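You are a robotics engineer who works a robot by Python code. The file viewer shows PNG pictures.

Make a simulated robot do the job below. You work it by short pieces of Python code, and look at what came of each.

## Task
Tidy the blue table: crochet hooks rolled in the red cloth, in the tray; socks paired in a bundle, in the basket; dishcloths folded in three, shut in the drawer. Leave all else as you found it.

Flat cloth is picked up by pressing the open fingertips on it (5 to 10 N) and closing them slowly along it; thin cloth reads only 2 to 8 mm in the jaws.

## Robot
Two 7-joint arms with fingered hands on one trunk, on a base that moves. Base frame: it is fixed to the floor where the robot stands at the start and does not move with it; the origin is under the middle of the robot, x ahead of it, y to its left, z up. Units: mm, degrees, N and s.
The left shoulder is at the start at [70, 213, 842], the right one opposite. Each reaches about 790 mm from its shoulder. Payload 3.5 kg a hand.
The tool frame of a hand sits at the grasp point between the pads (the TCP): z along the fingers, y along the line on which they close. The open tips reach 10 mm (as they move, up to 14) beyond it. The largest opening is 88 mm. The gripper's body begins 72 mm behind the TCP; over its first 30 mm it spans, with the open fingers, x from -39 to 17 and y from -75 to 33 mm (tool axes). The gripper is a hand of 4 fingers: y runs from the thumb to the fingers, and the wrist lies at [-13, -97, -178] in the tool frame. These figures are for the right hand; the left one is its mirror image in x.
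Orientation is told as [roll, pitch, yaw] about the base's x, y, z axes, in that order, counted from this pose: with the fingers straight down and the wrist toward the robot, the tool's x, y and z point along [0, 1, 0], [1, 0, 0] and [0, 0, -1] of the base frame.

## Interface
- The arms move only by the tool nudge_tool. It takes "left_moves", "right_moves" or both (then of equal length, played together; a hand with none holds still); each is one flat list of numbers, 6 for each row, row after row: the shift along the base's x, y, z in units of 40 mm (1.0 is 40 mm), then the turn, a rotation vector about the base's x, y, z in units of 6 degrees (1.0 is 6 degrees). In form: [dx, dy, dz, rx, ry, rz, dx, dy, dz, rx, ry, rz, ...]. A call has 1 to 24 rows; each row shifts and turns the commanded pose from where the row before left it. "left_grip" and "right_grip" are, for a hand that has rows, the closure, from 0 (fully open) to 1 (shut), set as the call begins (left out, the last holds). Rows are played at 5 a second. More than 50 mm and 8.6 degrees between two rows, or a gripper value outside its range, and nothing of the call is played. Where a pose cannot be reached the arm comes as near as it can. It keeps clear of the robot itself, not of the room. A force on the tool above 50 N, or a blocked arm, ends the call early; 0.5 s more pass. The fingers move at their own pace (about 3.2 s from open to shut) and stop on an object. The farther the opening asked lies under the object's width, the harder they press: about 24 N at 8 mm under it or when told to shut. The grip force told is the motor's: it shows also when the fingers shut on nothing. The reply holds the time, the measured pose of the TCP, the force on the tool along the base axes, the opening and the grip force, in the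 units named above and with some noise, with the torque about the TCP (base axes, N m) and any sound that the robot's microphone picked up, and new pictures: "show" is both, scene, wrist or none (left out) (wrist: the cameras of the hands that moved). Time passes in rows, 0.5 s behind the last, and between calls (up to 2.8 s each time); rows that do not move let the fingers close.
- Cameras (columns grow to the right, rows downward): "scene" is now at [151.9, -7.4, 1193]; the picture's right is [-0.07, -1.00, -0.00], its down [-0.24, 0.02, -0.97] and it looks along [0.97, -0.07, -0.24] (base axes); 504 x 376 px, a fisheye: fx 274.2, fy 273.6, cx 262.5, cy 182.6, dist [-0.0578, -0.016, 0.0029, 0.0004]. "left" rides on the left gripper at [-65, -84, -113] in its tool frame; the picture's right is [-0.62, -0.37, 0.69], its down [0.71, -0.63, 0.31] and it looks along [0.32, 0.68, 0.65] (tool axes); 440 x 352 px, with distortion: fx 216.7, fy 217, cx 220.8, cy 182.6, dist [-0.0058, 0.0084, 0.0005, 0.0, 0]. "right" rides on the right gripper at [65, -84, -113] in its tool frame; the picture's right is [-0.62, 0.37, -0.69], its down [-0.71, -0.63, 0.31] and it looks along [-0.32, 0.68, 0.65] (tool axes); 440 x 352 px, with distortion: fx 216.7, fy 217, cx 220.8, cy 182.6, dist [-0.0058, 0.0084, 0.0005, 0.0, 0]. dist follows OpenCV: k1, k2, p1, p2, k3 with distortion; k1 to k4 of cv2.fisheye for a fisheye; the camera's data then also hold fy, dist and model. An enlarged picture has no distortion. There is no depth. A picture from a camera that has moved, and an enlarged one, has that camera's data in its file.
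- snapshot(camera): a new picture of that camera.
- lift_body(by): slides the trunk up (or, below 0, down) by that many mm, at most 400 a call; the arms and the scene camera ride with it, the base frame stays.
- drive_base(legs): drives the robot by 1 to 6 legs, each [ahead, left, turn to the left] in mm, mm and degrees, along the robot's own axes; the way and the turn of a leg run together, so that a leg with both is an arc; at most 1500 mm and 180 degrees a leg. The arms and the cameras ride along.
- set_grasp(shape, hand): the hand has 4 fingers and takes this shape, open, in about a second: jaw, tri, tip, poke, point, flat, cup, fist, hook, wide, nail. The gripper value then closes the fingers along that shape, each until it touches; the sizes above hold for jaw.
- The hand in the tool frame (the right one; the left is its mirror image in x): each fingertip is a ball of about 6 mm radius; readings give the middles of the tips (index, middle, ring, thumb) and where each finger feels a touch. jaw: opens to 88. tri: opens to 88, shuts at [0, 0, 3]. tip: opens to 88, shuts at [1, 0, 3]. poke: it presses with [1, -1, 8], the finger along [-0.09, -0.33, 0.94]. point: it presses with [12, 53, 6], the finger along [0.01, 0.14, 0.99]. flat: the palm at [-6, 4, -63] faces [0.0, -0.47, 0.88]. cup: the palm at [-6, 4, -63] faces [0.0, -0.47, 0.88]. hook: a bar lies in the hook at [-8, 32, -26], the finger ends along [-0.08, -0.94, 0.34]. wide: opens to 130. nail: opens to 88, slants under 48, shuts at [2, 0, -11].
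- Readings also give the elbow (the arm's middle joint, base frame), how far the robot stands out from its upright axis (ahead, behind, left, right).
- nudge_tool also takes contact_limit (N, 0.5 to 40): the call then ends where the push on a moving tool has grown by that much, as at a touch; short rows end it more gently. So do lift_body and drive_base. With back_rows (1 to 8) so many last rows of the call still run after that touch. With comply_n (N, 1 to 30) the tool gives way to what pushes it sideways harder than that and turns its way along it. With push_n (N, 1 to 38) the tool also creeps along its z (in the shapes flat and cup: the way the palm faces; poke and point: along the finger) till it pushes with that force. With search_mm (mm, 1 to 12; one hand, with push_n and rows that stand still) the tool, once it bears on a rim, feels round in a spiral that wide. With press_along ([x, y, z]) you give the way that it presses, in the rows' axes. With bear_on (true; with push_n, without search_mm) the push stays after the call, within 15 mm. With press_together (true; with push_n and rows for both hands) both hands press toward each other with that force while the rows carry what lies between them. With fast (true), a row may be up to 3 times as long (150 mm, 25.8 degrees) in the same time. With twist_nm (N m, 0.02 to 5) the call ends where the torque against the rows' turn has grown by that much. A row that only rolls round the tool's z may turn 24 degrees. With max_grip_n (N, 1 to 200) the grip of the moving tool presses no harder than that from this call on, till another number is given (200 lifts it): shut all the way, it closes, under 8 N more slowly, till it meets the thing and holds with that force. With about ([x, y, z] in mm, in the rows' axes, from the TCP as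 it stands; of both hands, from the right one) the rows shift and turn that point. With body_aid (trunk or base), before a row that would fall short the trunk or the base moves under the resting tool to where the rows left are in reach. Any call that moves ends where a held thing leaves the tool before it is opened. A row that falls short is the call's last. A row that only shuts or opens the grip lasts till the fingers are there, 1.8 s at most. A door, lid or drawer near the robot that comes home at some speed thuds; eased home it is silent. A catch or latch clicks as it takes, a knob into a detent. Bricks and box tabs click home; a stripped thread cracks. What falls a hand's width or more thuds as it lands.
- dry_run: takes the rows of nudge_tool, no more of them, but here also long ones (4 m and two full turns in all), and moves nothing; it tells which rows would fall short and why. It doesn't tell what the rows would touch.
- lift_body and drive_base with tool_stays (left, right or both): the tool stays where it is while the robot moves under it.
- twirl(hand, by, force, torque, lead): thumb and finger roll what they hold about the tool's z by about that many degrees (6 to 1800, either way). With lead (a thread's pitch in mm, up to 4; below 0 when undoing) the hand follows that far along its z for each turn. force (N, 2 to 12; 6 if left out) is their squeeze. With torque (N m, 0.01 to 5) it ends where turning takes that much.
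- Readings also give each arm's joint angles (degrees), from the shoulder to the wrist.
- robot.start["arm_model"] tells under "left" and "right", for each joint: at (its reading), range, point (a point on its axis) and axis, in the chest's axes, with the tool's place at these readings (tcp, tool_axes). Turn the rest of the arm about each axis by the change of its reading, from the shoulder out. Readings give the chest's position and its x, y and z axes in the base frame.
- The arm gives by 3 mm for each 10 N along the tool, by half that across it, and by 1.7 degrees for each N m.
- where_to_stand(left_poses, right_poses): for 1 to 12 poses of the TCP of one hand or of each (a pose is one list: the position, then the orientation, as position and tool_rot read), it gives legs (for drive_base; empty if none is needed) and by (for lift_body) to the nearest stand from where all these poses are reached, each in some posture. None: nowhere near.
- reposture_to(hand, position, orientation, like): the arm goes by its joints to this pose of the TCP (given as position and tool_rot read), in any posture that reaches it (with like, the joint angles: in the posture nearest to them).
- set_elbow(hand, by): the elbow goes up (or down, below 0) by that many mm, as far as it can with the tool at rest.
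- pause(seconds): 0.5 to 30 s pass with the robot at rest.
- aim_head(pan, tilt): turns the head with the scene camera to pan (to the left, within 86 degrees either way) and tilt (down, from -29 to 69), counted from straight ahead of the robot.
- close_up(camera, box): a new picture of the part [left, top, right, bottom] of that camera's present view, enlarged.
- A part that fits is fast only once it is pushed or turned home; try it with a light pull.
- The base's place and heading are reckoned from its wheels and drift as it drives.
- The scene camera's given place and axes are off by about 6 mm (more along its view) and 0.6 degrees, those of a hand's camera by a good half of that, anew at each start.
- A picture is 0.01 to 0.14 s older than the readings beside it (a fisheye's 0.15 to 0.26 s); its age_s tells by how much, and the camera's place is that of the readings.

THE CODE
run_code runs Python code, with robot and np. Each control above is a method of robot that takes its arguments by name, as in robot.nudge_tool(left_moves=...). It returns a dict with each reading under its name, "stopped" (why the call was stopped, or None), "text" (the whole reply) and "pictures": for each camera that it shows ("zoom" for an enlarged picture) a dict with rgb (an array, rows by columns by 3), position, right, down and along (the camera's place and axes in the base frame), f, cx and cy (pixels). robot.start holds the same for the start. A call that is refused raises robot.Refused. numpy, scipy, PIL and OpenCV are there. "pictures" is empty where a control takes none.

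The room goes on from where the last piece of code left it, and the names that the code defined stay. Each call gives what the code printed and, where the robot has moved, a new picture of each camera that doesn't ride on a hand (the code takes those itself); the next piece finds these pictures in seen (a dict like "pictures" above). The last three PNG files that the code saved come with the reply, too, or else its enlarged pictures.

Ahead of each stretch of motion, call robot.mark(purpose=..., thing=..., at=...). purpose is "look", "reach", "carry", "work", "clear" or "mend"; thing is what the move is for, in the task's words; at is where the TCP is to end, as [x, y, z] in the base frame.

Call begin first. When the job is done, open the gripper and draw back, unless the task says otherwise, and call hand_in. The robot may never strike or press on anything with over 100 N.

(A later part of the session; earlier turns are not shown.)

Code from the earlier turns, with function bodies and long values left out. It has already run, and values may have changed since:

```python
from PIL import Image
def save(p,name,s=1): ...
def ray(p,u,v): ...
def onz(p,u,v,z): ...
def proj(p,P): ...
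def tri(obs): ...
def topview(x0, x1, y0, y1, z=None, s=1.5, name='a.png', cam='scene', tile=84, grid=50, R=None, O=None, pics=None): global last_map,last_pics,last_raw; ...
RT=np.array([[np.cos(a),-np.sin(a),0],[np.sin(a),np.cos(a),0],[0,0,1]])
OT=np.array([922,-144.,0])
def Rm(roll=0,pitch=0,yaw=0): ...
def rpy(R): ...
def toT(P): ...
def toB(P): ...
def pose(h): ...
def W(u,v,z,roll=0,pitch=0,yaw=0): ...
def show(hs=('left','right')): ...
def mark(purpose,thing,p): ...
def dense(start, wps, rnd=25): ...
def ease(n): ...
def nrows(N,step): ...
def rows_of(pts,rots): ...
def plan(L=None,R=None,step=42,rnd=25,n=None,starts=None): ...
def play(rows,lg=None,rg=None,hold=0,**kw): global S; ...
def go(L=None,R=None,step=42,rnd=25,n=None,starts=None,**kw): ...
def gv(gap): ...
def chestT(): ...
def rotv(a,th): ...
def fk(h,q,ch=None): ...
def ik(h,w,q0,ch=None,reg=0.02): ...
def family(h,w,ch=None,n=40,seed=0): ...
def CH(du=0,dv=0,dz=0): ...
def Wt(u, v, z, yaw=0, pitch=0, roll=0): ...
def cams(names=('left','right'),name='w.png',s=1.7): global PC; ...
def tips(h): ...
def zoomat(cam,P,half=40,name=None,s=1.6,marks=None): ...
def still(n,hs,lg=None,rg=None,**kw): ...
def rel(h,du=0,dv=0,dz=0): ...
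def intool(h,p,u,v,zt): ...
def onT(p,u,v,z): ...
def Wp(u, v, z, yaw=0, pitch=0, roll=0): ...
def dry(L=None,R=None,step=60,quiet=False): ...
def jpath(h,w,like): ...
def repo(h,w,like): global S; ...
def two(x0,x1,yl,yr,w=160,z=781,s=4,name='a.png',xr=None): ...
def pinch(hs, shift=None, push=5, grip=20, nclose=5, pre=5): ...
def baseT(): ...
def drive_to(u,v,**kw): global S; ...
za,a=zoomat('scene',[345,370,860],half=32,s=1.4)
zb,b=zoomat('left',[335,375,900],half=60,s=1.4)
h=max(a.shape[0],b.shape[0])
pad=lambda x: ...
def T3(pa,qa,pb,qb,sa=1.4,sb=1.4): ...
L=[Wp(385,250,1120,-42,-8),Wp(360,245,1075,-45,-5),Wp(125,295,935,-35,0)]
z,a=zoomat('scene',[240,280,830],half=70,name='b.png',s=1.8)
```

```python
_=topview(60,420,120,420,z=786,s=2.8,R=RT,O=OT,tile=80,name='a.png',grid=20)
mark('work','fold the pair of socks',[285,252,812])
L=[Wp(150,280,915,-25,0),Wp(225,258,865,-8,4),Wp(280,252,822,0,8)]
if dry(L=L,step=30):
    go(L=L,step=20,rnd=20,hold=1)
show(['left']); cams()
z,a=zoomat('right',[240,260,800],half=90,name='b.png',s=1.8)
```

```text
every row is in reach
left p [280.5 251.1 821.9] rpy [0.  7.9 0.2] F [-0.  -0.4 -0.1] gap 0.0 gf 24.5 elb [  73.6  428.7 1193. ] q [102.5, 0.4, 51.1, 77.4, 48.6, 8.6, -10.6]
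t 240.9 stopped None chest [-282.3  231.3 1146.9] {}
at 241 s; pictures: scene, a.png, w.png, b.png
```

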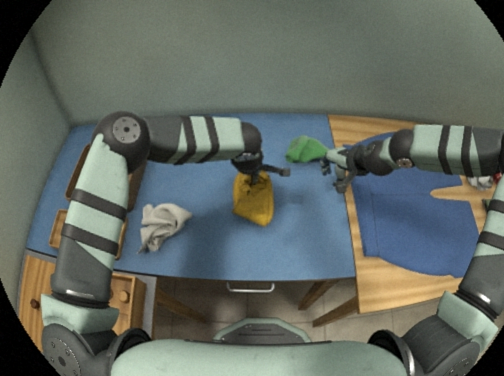

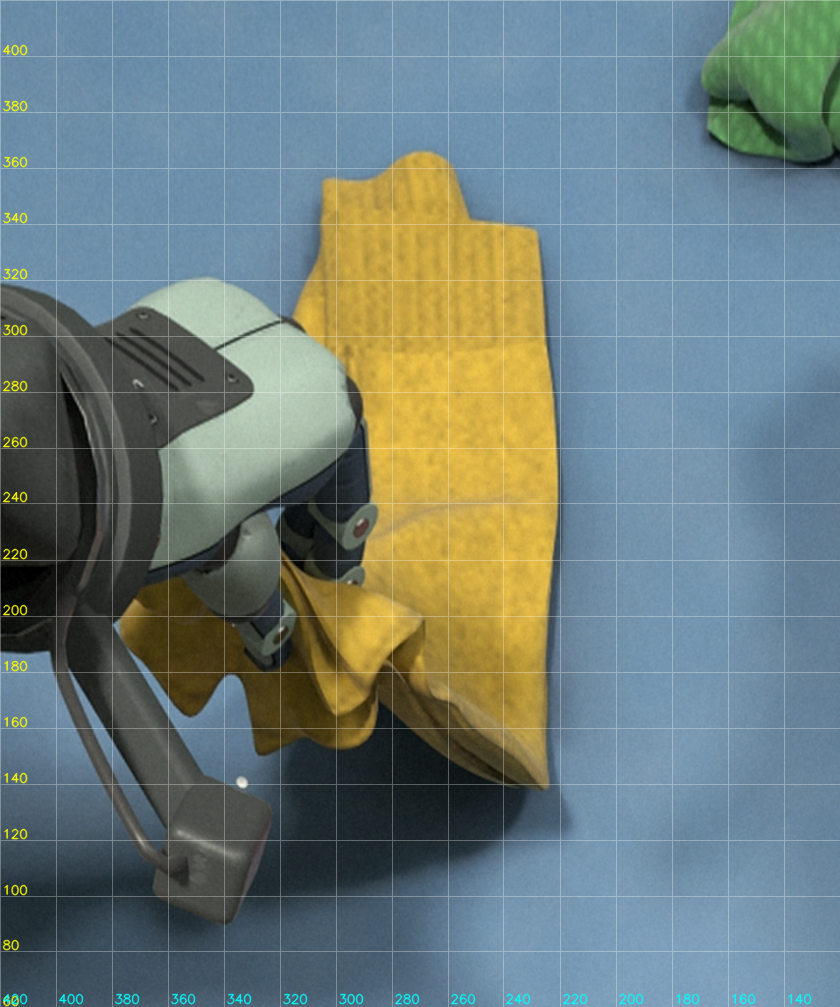

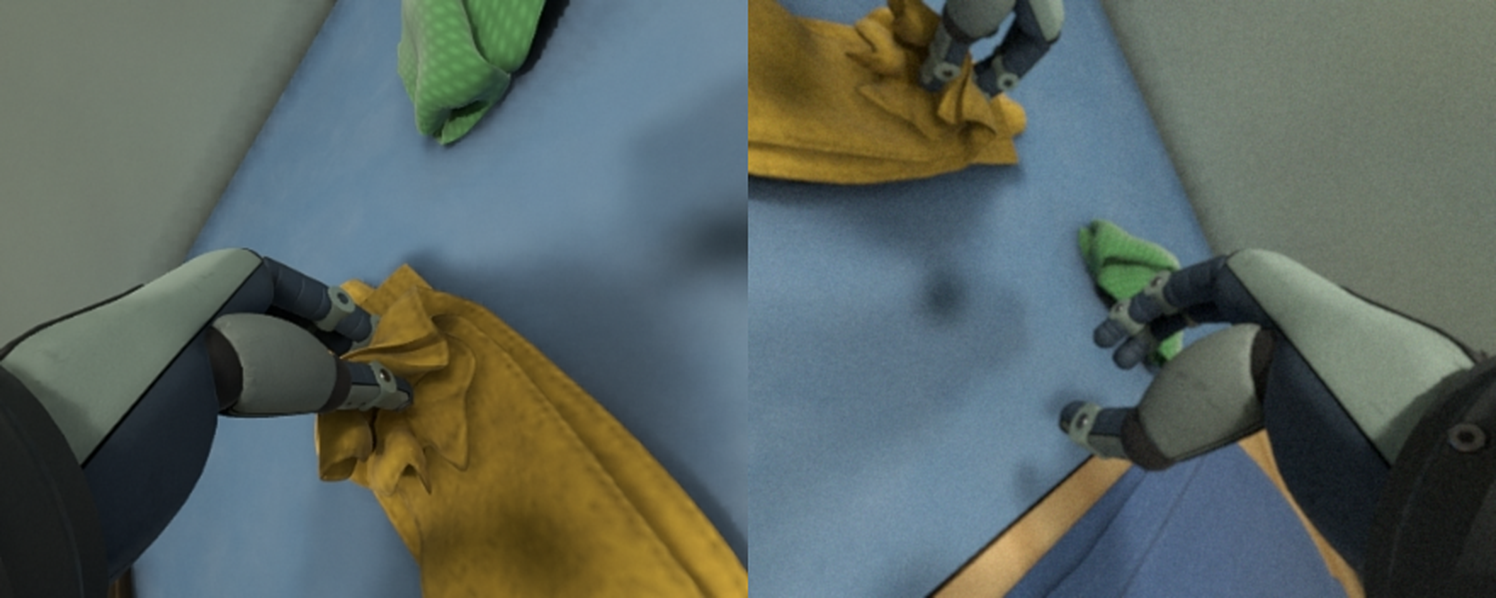

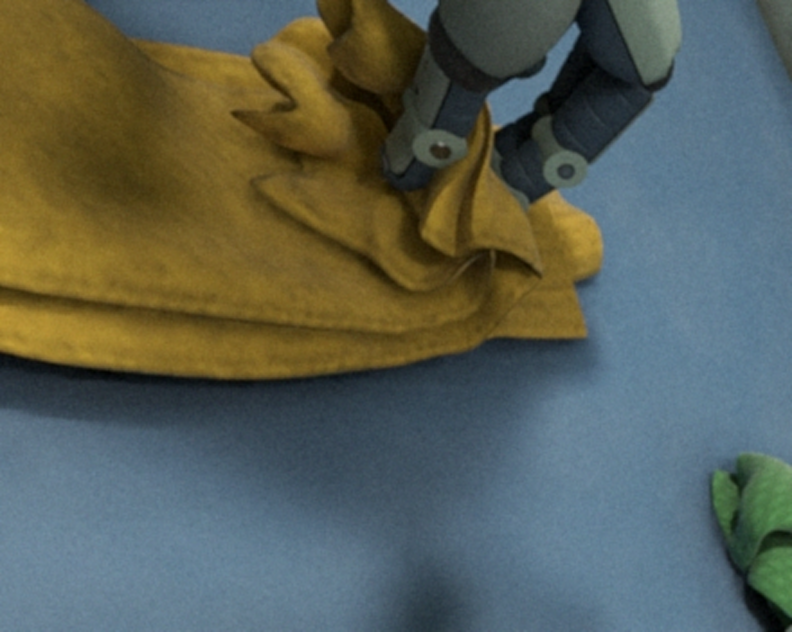

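```python
go(L=[Wp(290,264,810,3,8)],step=8)
mark('clear','pair of socks',[250,340,890])
still(5,['left'],lg=gv(36))
go(L=[Wp(292,264,850,3,6),Wp(240,345,895,-10,0)],step=30,rnd=15,lg=gv(60))
show(['left']); cams()
_=topview(80,400,140,400,z=792,s=3,R=RT,O=OT,tile=70,name='a.png',grid=20)
```

```text
left p [240.3 345.4 895.1] rpy [ -0.   -0.1 -10.1] F [ 0.  -0.6 -0.4] gap 59.2 gf 0.0 elb [  33.4  556.5 1259.9] q [117.9, 25.5, 48.2, 110.6, 41.7, 21.0, -21.3]
t 245.7 stopped None chest [-282.8  232.4 1147.4] {}
at 246 s; pictures: scene, w.png, a.png
```

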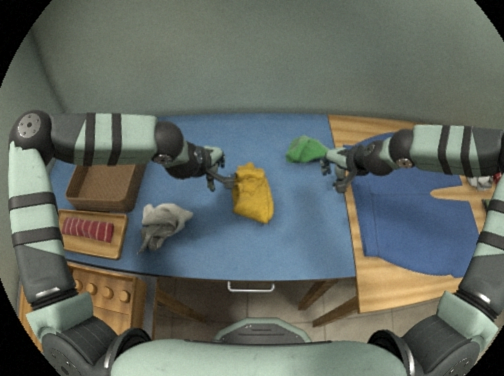

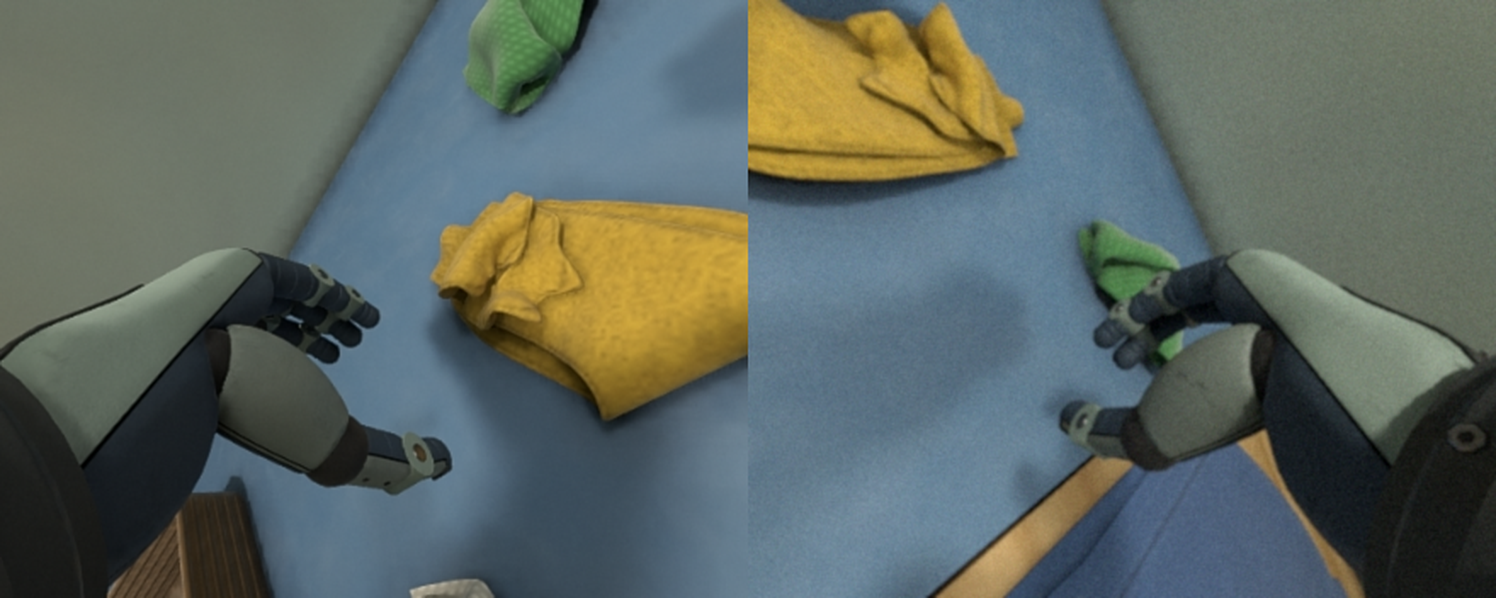

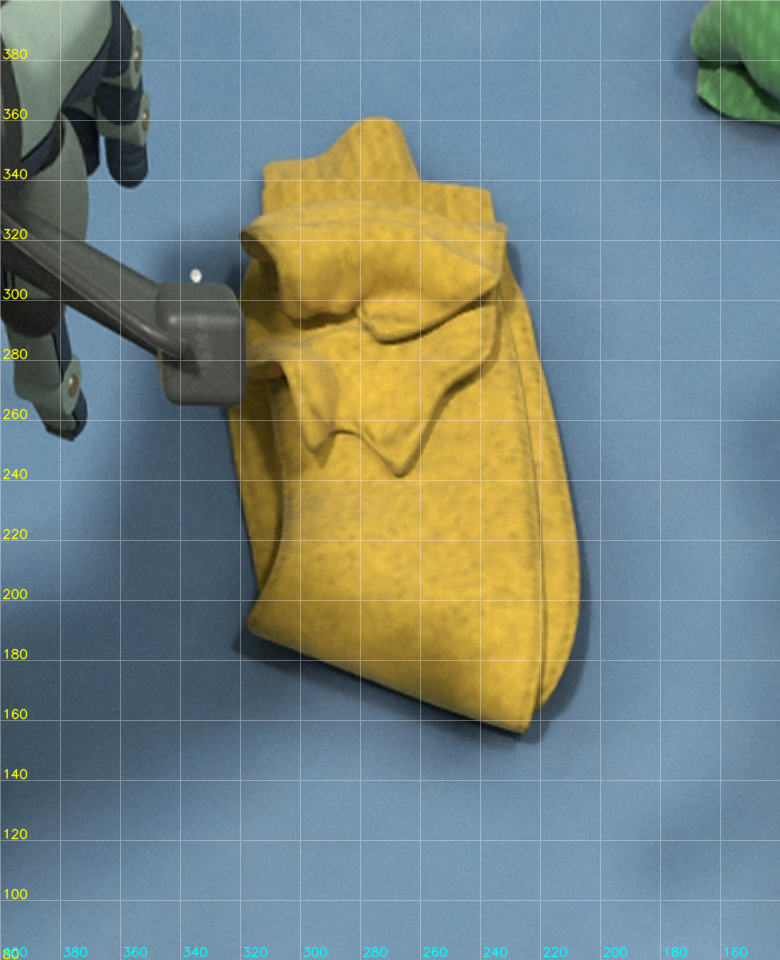

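```python
mark('reach','heel fold of the socks',[204,260,795])
L=[Wp(204,262,850,-8,-7),Wp(203,260,826,-8,-7)]
if dry(L=L+[Wp(204,260,792,-8,-7),Wp(215,262,860,-3,10),Wp(310,270,835,4,30)],step=30):
    go(L=L,step=28,rnd=15,lg=gv(48))
show(['left']); cams(); print(tips('left'))
_=topview(120,340,170,370,z=786,s=3.5,R=RT,O=OT,tile=0,name='a.png',grid=20,cam='left')
```

```text
every row is in reach
left p [203.1 259.5 825.7] rpy [ 1.3 -6.9 -8.2] F [ 0.  -0.6 -0.6] gap 48.0 gf 0.0 elb [  71.1  454.1 1209.1] q [105.6, 5.3, 49.8, 109.6, 51.0, 41.2, 1.5]
t 247.9 stopped None chest [-282.9  231.5 1147. ] {}
[[231.6 250.7 825.2]
 [234.7 264.5 826.9]
 [236.8 277.9 829.4]
 [173.1 264.1 819. ]]
at 248 s; pictures: scene, w.png, a.png
```

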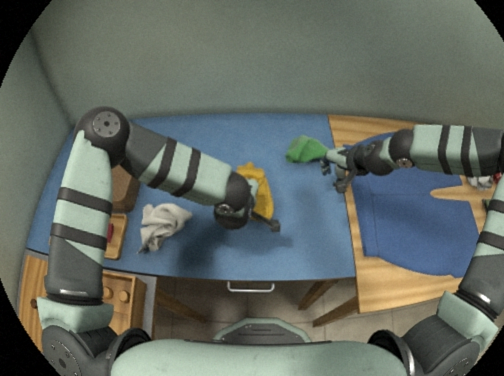

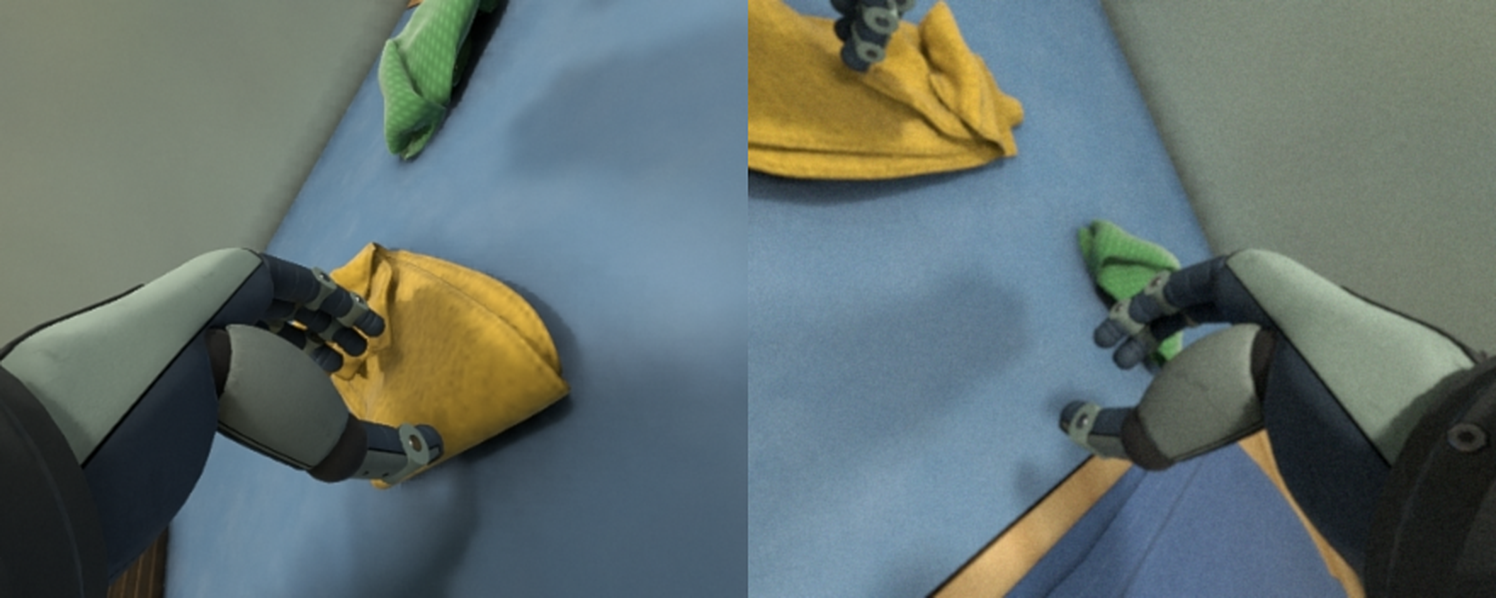

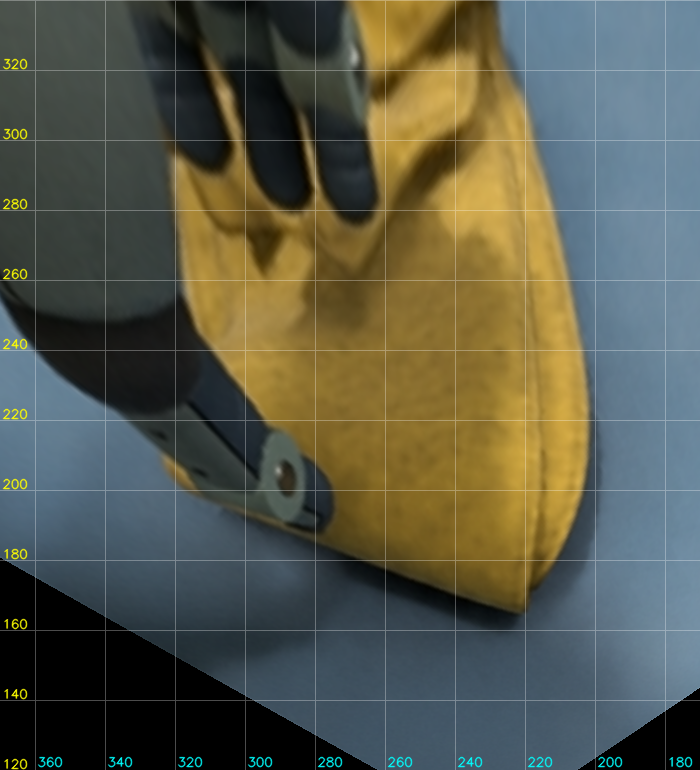

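```python
go(L=[Wp(201,258,799,-8,-7)],step=10)
pinch(['left'],{'left':[6,0,0]},push=7,grip=24,nclose=7,pre=6)
mark('work','roll the socks into a bundle',[305,268,835])
go(L=[Wp(212,260,830,-6,0),Wp(245,263,858,-2,14)],step=16,rnd=12)
show(['left']); cams()
z,a=zoomat('right',[260,260,810],half=90,name='b.png',s=1.8)
```

```text
left p [202.4 258.3 792.4] rpy [ 0.8 -7.  -8.1] F [-1.  -0.2  6.2] gap 47.6 gf 0.0 elb [  75.8  451.5 1181.2] q [100.4, 4.7, 47.5, 105.8, 46.5, 44.4, -2.2]
t 250.3 stopped None chest [-284.   231.7 1146.9] {'left_touch': [None, None, None, [-2.9, -34.9, 8.5]]}
left p [208.4 257.4 793.3] rpy [ 0.7 -7.3 -8.2] F [-2.4 -0.9  7.1] gap 7.6 gf 23.7 elb [  75.9  451.5 1181.9] q [100.6, 4.7, 47.1, 104.8, 45.2, 43.9, -3.4]
t 255.1 stopped None chest [-284.1  231.5 1146.9] {}
left p [245.  263.5 854.9] rpy [-0.4 14.1 -1.9] F [ 0.  -0.6 -0.3] gap 7.2 gf 24.1 elb [  68.2  454.4 1223. ] q [108.1, 5.7, 54.6, 86.5, 52.6, 2.7, -10.7]
t 258.3 stopped None chest [-282.7  231.8 1146.7] {}
at 259 s; pictures: scene, w.png, b.png
```

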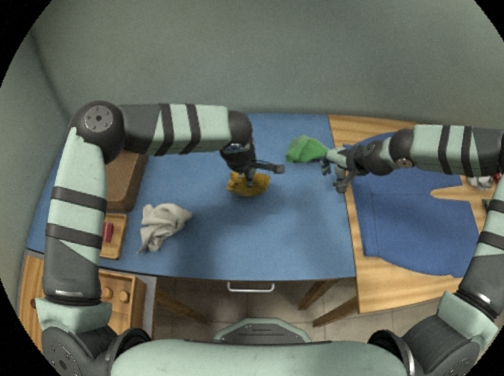

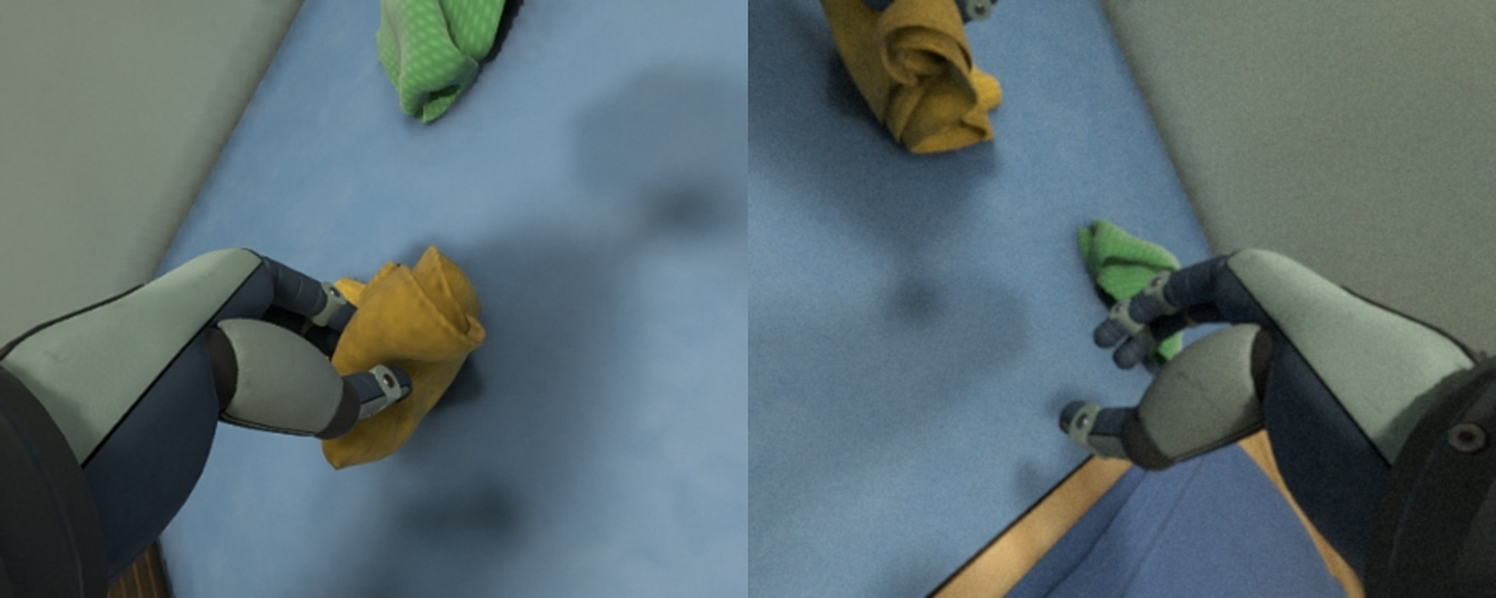

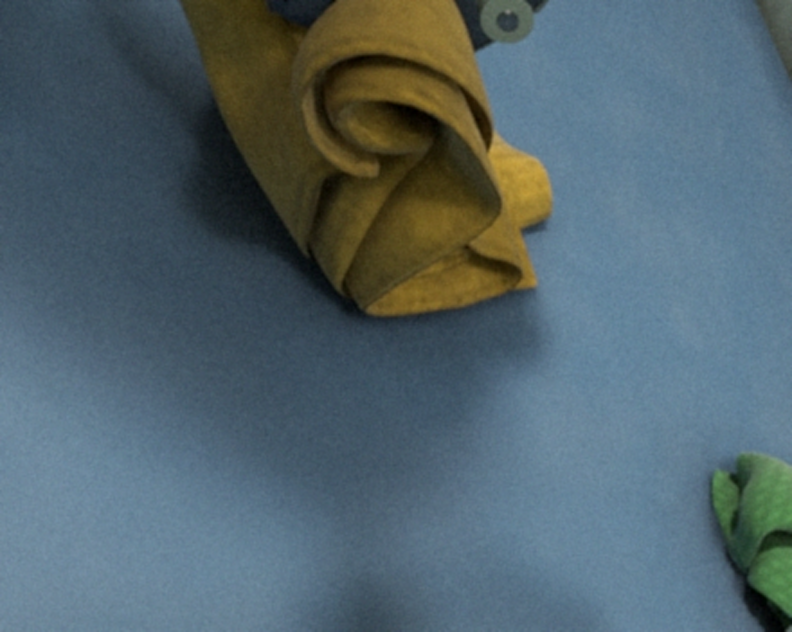

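```python
L=[Wp(280,266,848,0,24),Wp(303,268,828,0,30)]
if dry(L=L,step=20):
    go(L=L,step=16,rnd=10,contact_limit=6)
show(['left']); cams()
z,a=zoomat('right',[280,260,810],half=90,name='b.png',s=1.8)
z,a=zoomat('scene',[280,260,810],half=40,name='a.png',s=1.6)
```

```text
every row is in reach
left p [304.2 268.3 827.4] rpy [ 0.3 30.4  0.1] F [-0.2 -0.4  0.5] gap 7.2 gf 24.3 elb [  62.8  354.5 1136.1] q [92.8, -15.7, 32.7, 28.4, 50.8, -44.2, -28.0]
t 262.5 stopped None chest [-282.4  231.4 1146.7] {}
at 263 s; pictures: scene, w.png, b.png, a.png
```

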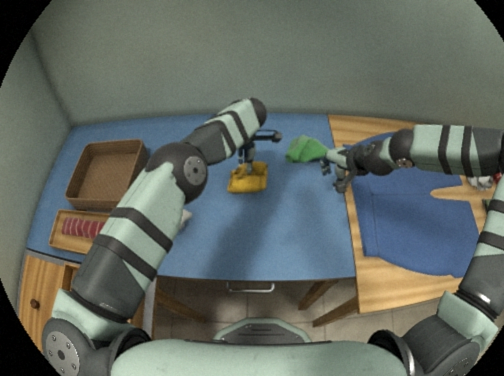

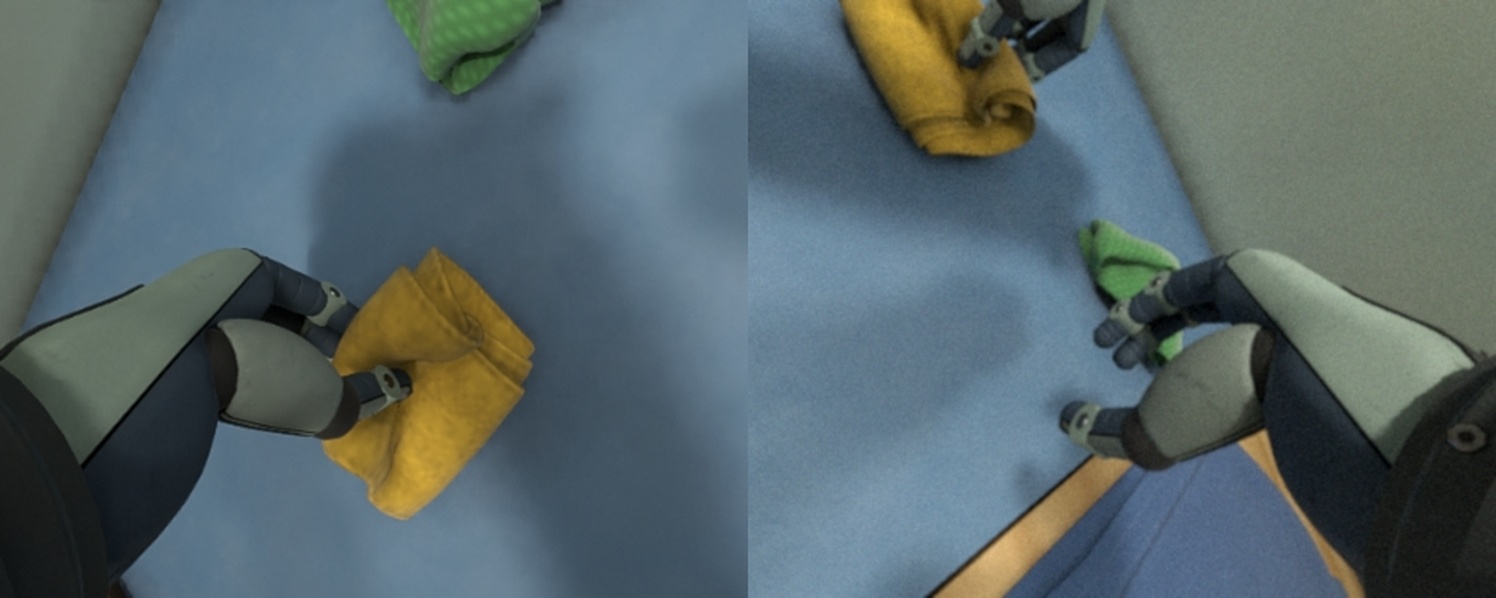

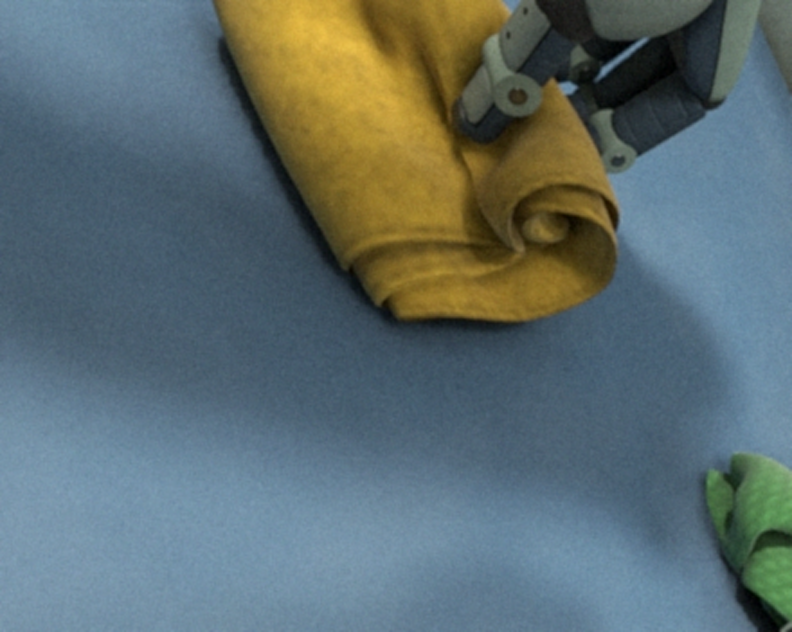

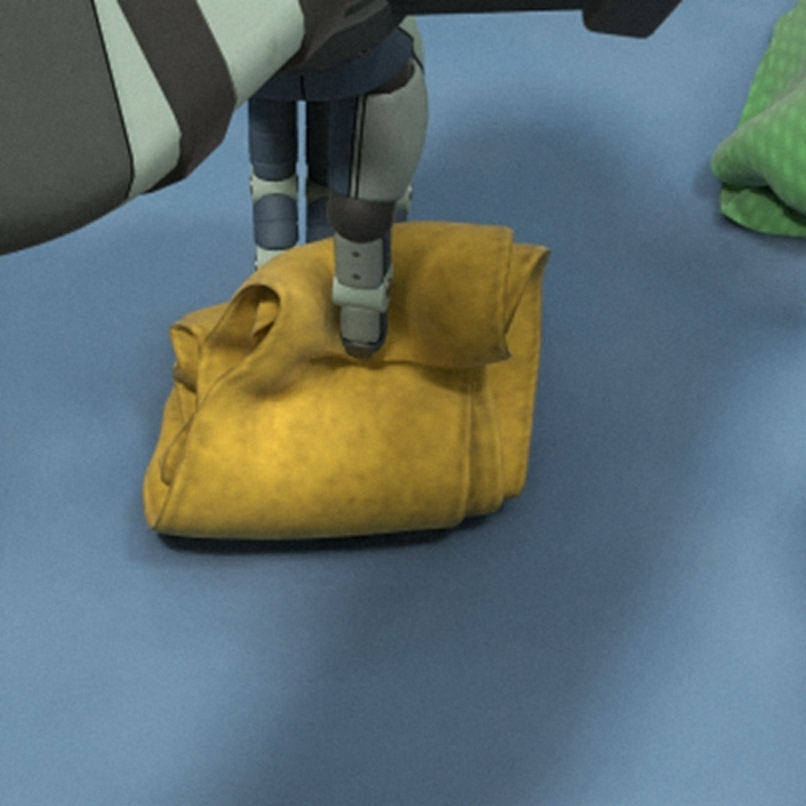

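```python
go(L=[Wp(308,268,821,0,30)],step=5,contact_limit=5)
still(5,['left'],lg=gv(36))
mark('reach','bundle of socks',[292,268,795])
go(L=[Wp(322,268,850,0,22),Wp(296,268,875,0,0)],step=24,rnd=12,lg=0)
show(['left']); cams()
z,a=zoomat('right',[290,260,810],half=90,name='b.png',s=1.8)
z,a=zoomat('scene',[290,260,810],half=40,name='a.png',s=1.6)
```

```text
left p [295.5 268.  874.5] rpy [-0.4  0.2  0.4] F [-0.2 -0.5 -0.5] gap 81.2 gf 0.1 elb [  65.9  451.6 1230. ] q [109.8, 4.9, 51.5, 86.4, 48.7, 14.8, -8.0]
t 267.9 stopped None chest [-282.7  231.8 1146.8] {}
at 269 s; pictures: scene, w.png, b.png, a.png
```

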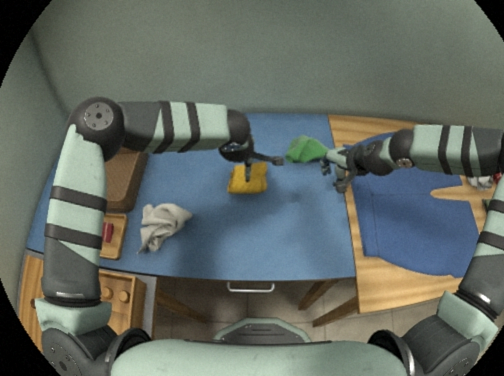

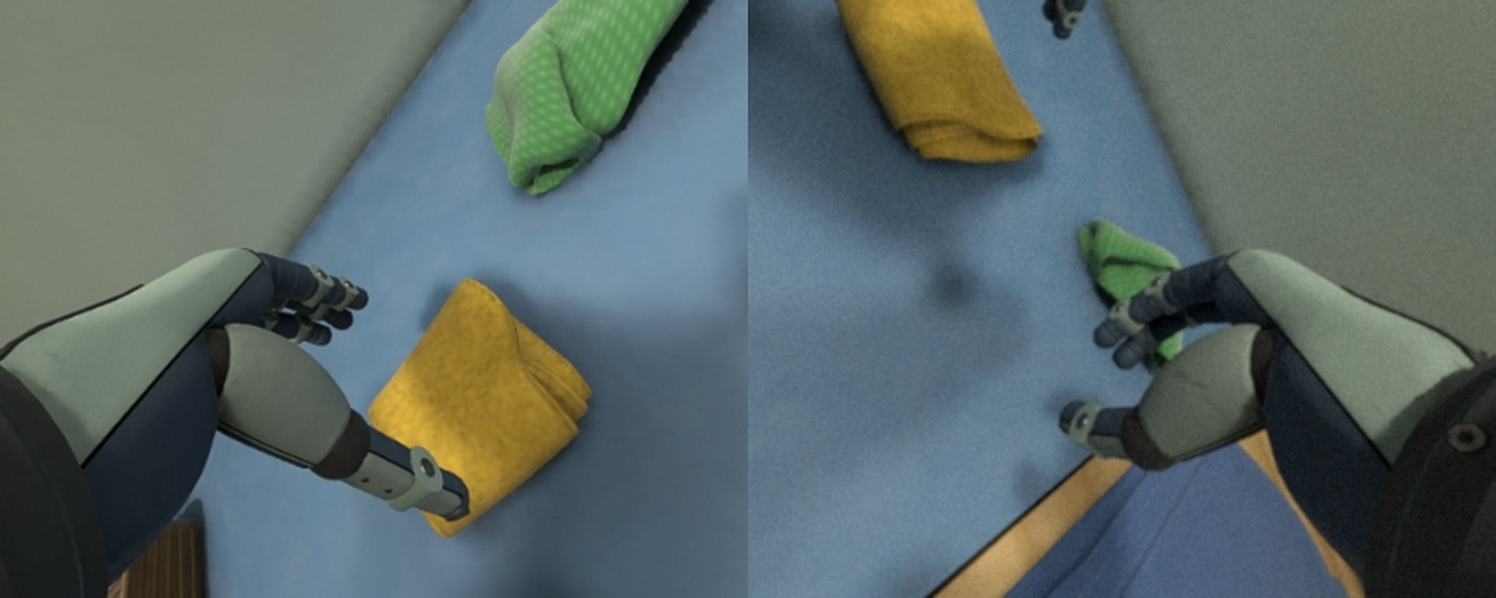

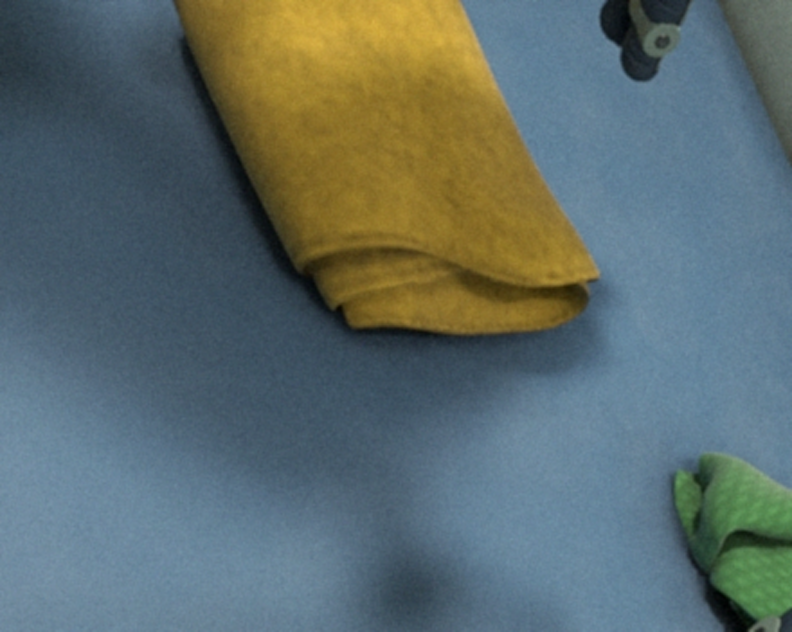

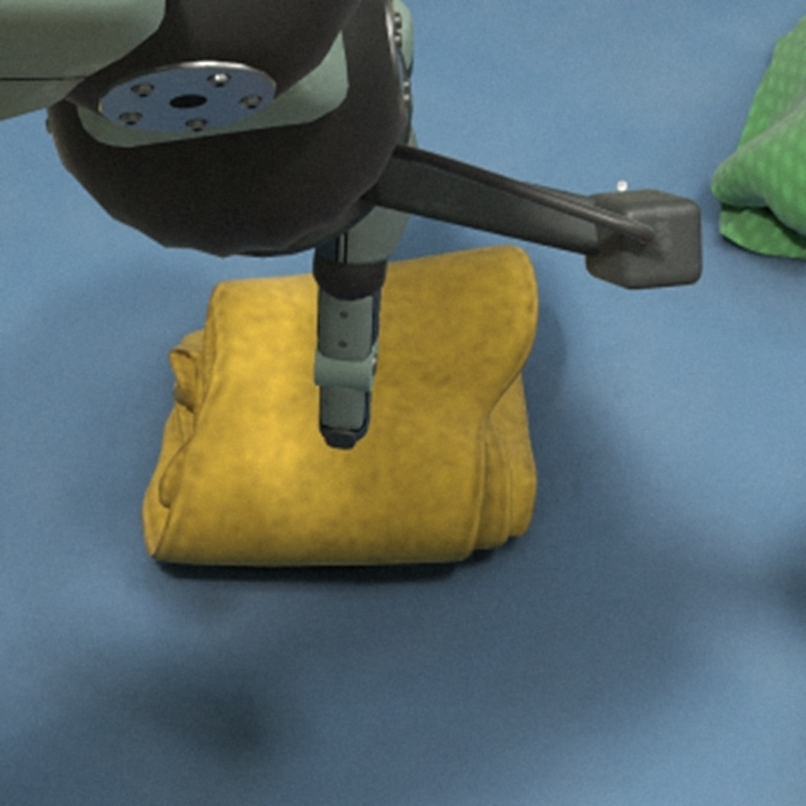

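```python
_=topview(200,400,170,370,z=795,s=3.2,R=RT,O=OT,tile=0,name='a.png',grid=20,cam='left')
a=np.array(Image.open('a.png'))
_=topview(200,400,170,370,z=795,s=3.2,R=RT,O=OT,tile=60,name='a.png',grid=20)
Image.fromarray(np.hstack([a,np.array(Image.open('a.png'))])).save('a.png')
```

```text
at 272 s; pictures: a.png
```

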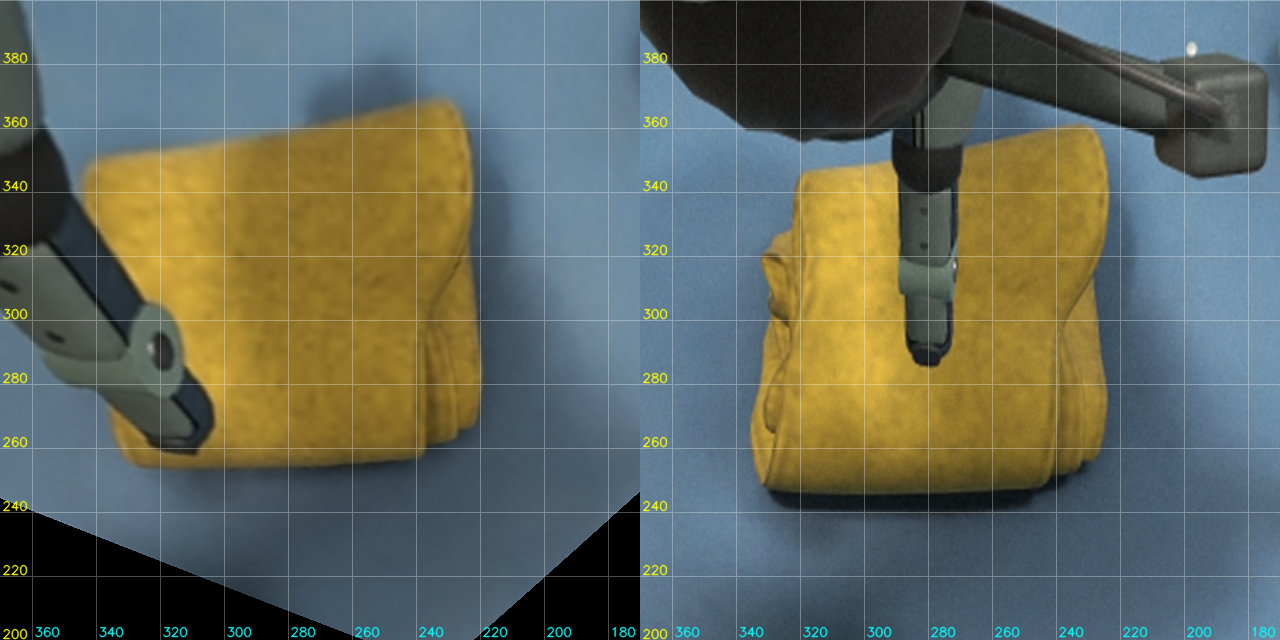

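```python
S=robot.set_grasp(shape='wide',hand='left'); print(S['left_fingertips'],S['left_finger_gap'])
go(L=[Wp(303,272,800,4,0)],step=20,lg=0.07)
print(S['left_fingertips'],S['left_finger_gap'])
go(L=[Wp(303,272,774,4,0)],step=5,contact_limit=2.5)
show(['left']); print(tips('left')); cams()
```

```text
[[-5.0, 68.2, -11.2], [10.1, 70.3, -10.4], [23.7, 69.3, -12.4], [1.4, -69.3, -12.6]] 128.8
[[-4.9, 66.2, -8.6], [10.3, 66.1, -8.1], [23.0, 66.2, -10.8], [0.2, -66.1, -8.4]] 123.2
STOPPED: stopped in row 7 (left hand): the force on the tool changed by as much as was asked; the commanded pose now lies on the row's line, as far along as the tool got
left p [302.9 272.3 777.2] rpy [-0.1 -0.2  3.9] F [-0.8 -1.1  2.2] gap 122.4 gf 7.9 elb [  77.3  427.2 1159.9] q [96.5, -0.3, 45.1, 74.8, 42.4, 20.0, -7.6]
t 278.6 stopped stopped in row 7 (left hand): the force on the tool changed by as much as was asked; the commanded pose now lies on the row's line, as far along as the tool got chest [-283.   231.7 1146.9] {'left_touch': [None, None, None, [0.4, -63.4, -2.2]]}
[[365.2 271.4 784. ]
 [367.6 286.3 784.4]
 [363.6 300.3 784.9]
 [240.2 268.4 783.9]]
at 279 s; pictures: scene, w.png
```

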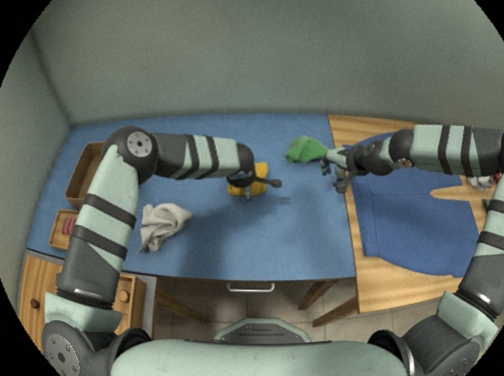

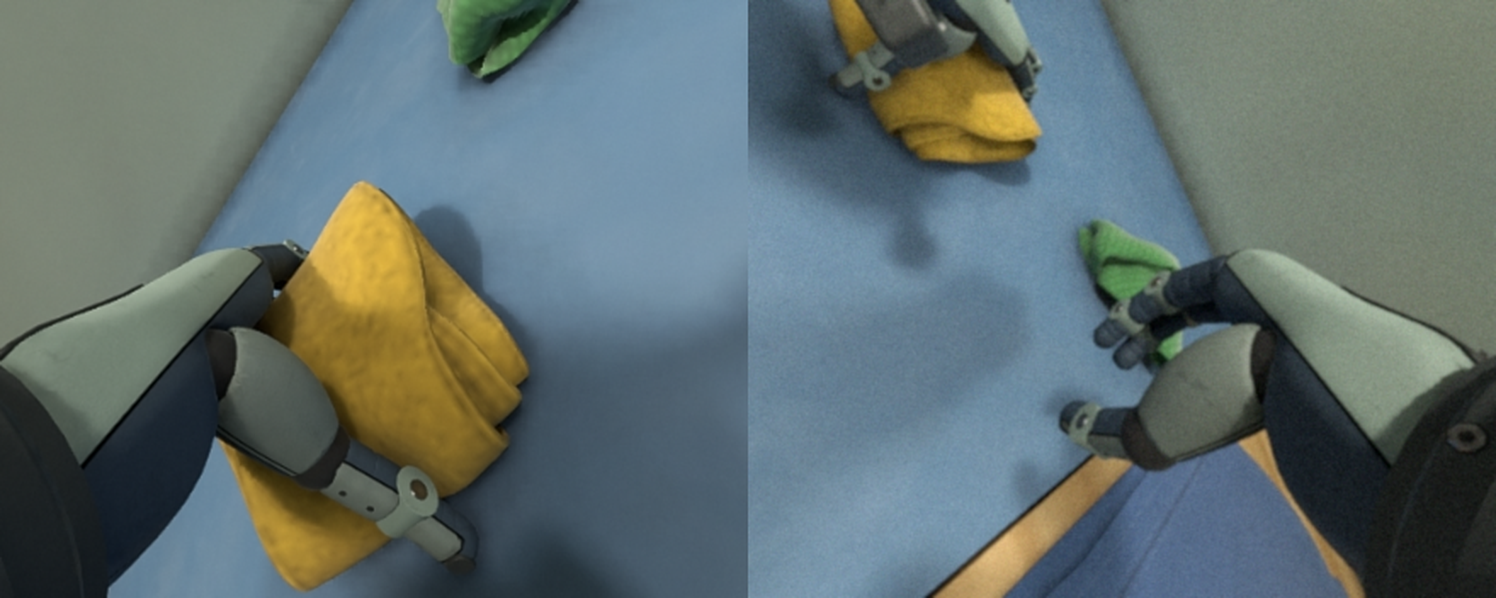

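```python
up=[3.5,2.5,2,2,1.5,1,0.8,0.5]+[0]*9
play({'left':[[0,0,z/40,0,0,0] for z in up]},lg=0.76,max_grip_n=10)
show(['left']); print(tips('left'))
mark('carry','bundle of socks',[305,742,805])
go(L=[rel('left',0,0,75)],step=16)
show(['left']); cams()
z,a=zoomat('scene',[300,270,850],half=45,name='a.png',s=1.6)
```

```text
left p [303.  272.7 789.7] rpy [ 0.  -0.1  3.9] F [ 0.1 -0.7  0.2] gap 23.2 gf 0.3 elb [  76.4  429.3 1170.1] q [98.4, 0.2, 45.7, 76.2, 43.5, 19.2, -7.1]
t 283.1 stopped None chest [-282.6  231.8 1146.9] {}
[[319.7 268.9 785.6]
 [320.  282.8 786.9]
 [314.3 296.8 789.3]
 [284.8 269.8 787.6]]
left p [303.  272.7 864.9] rpy [0.  0.  3.9] F [-0.2 -0.8 -0.8] gap 22.4 gf 0.3 elb [  67.7  440.4 1223.9] q [108.7, 2.7, 49.5, 83.3, 49.2, 14.1, -4.8]
t 284.7 stopped None chest [-282.6  231.8 1146.8] {}
at 285 s; pictures: scene, w.png, a.png
```

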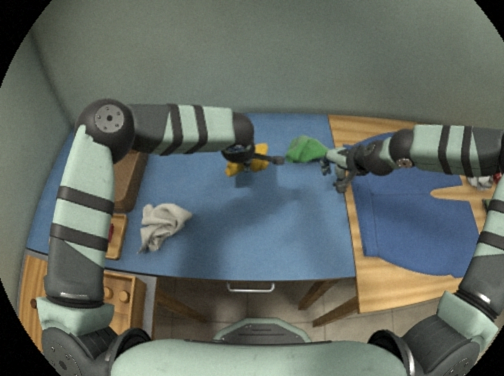

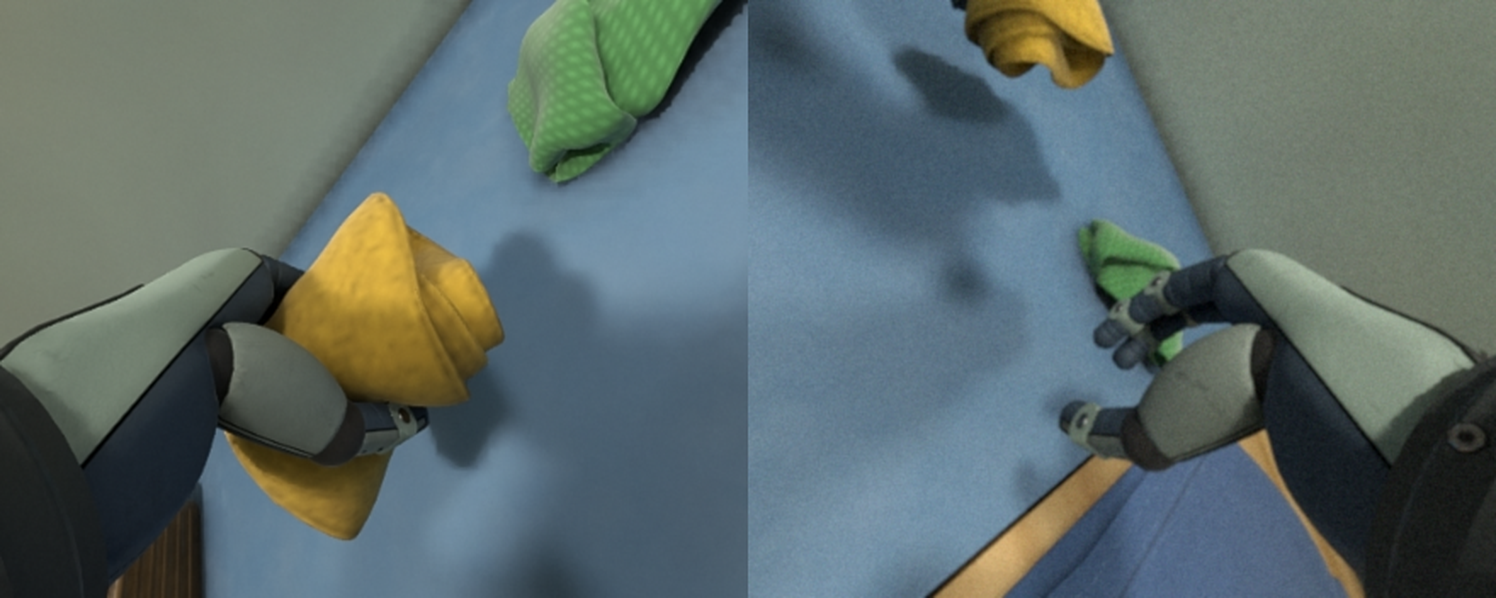

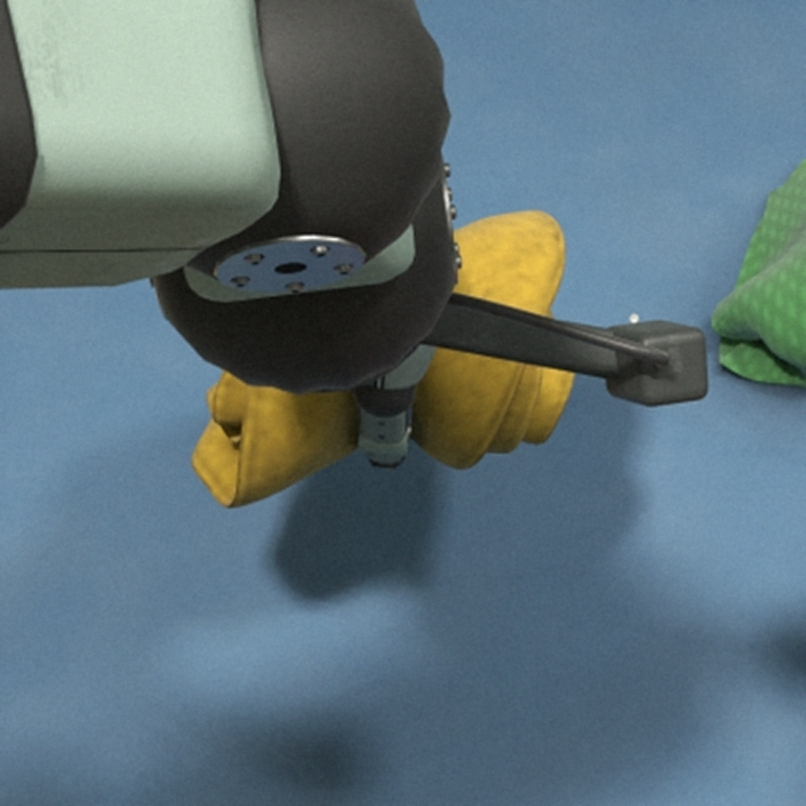

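```python
L=[Wp(303,330,900,2,0),Wp(308,700,900,0,0),Wp(310,742,870,0,0),Wp(310,742,812,0,0)]
if dry(L=L,step=45):
    go(L=L,step=34,rnd=30)
    go(L=[Wp(310,742,794,0,0)],step=5,contact_limit=2.5)
show(['left']); cams()
```

```text
every row is in reach
left p [309.6 742.  795.1] rpy [ 0.   0.1 -0.2] F [ 0.2 -0.6  0.3] gap 22.4 gf 0.7 elb [ -15.9  662.2 1141.9] q [95.6, 49.3, 29.5, 51.8, 4.4, -18.4, -57.3]
t 291.1 stopped None chest [-283.   233.5 1147.2] {}
at 291 s; pictures: scene, w.png
```

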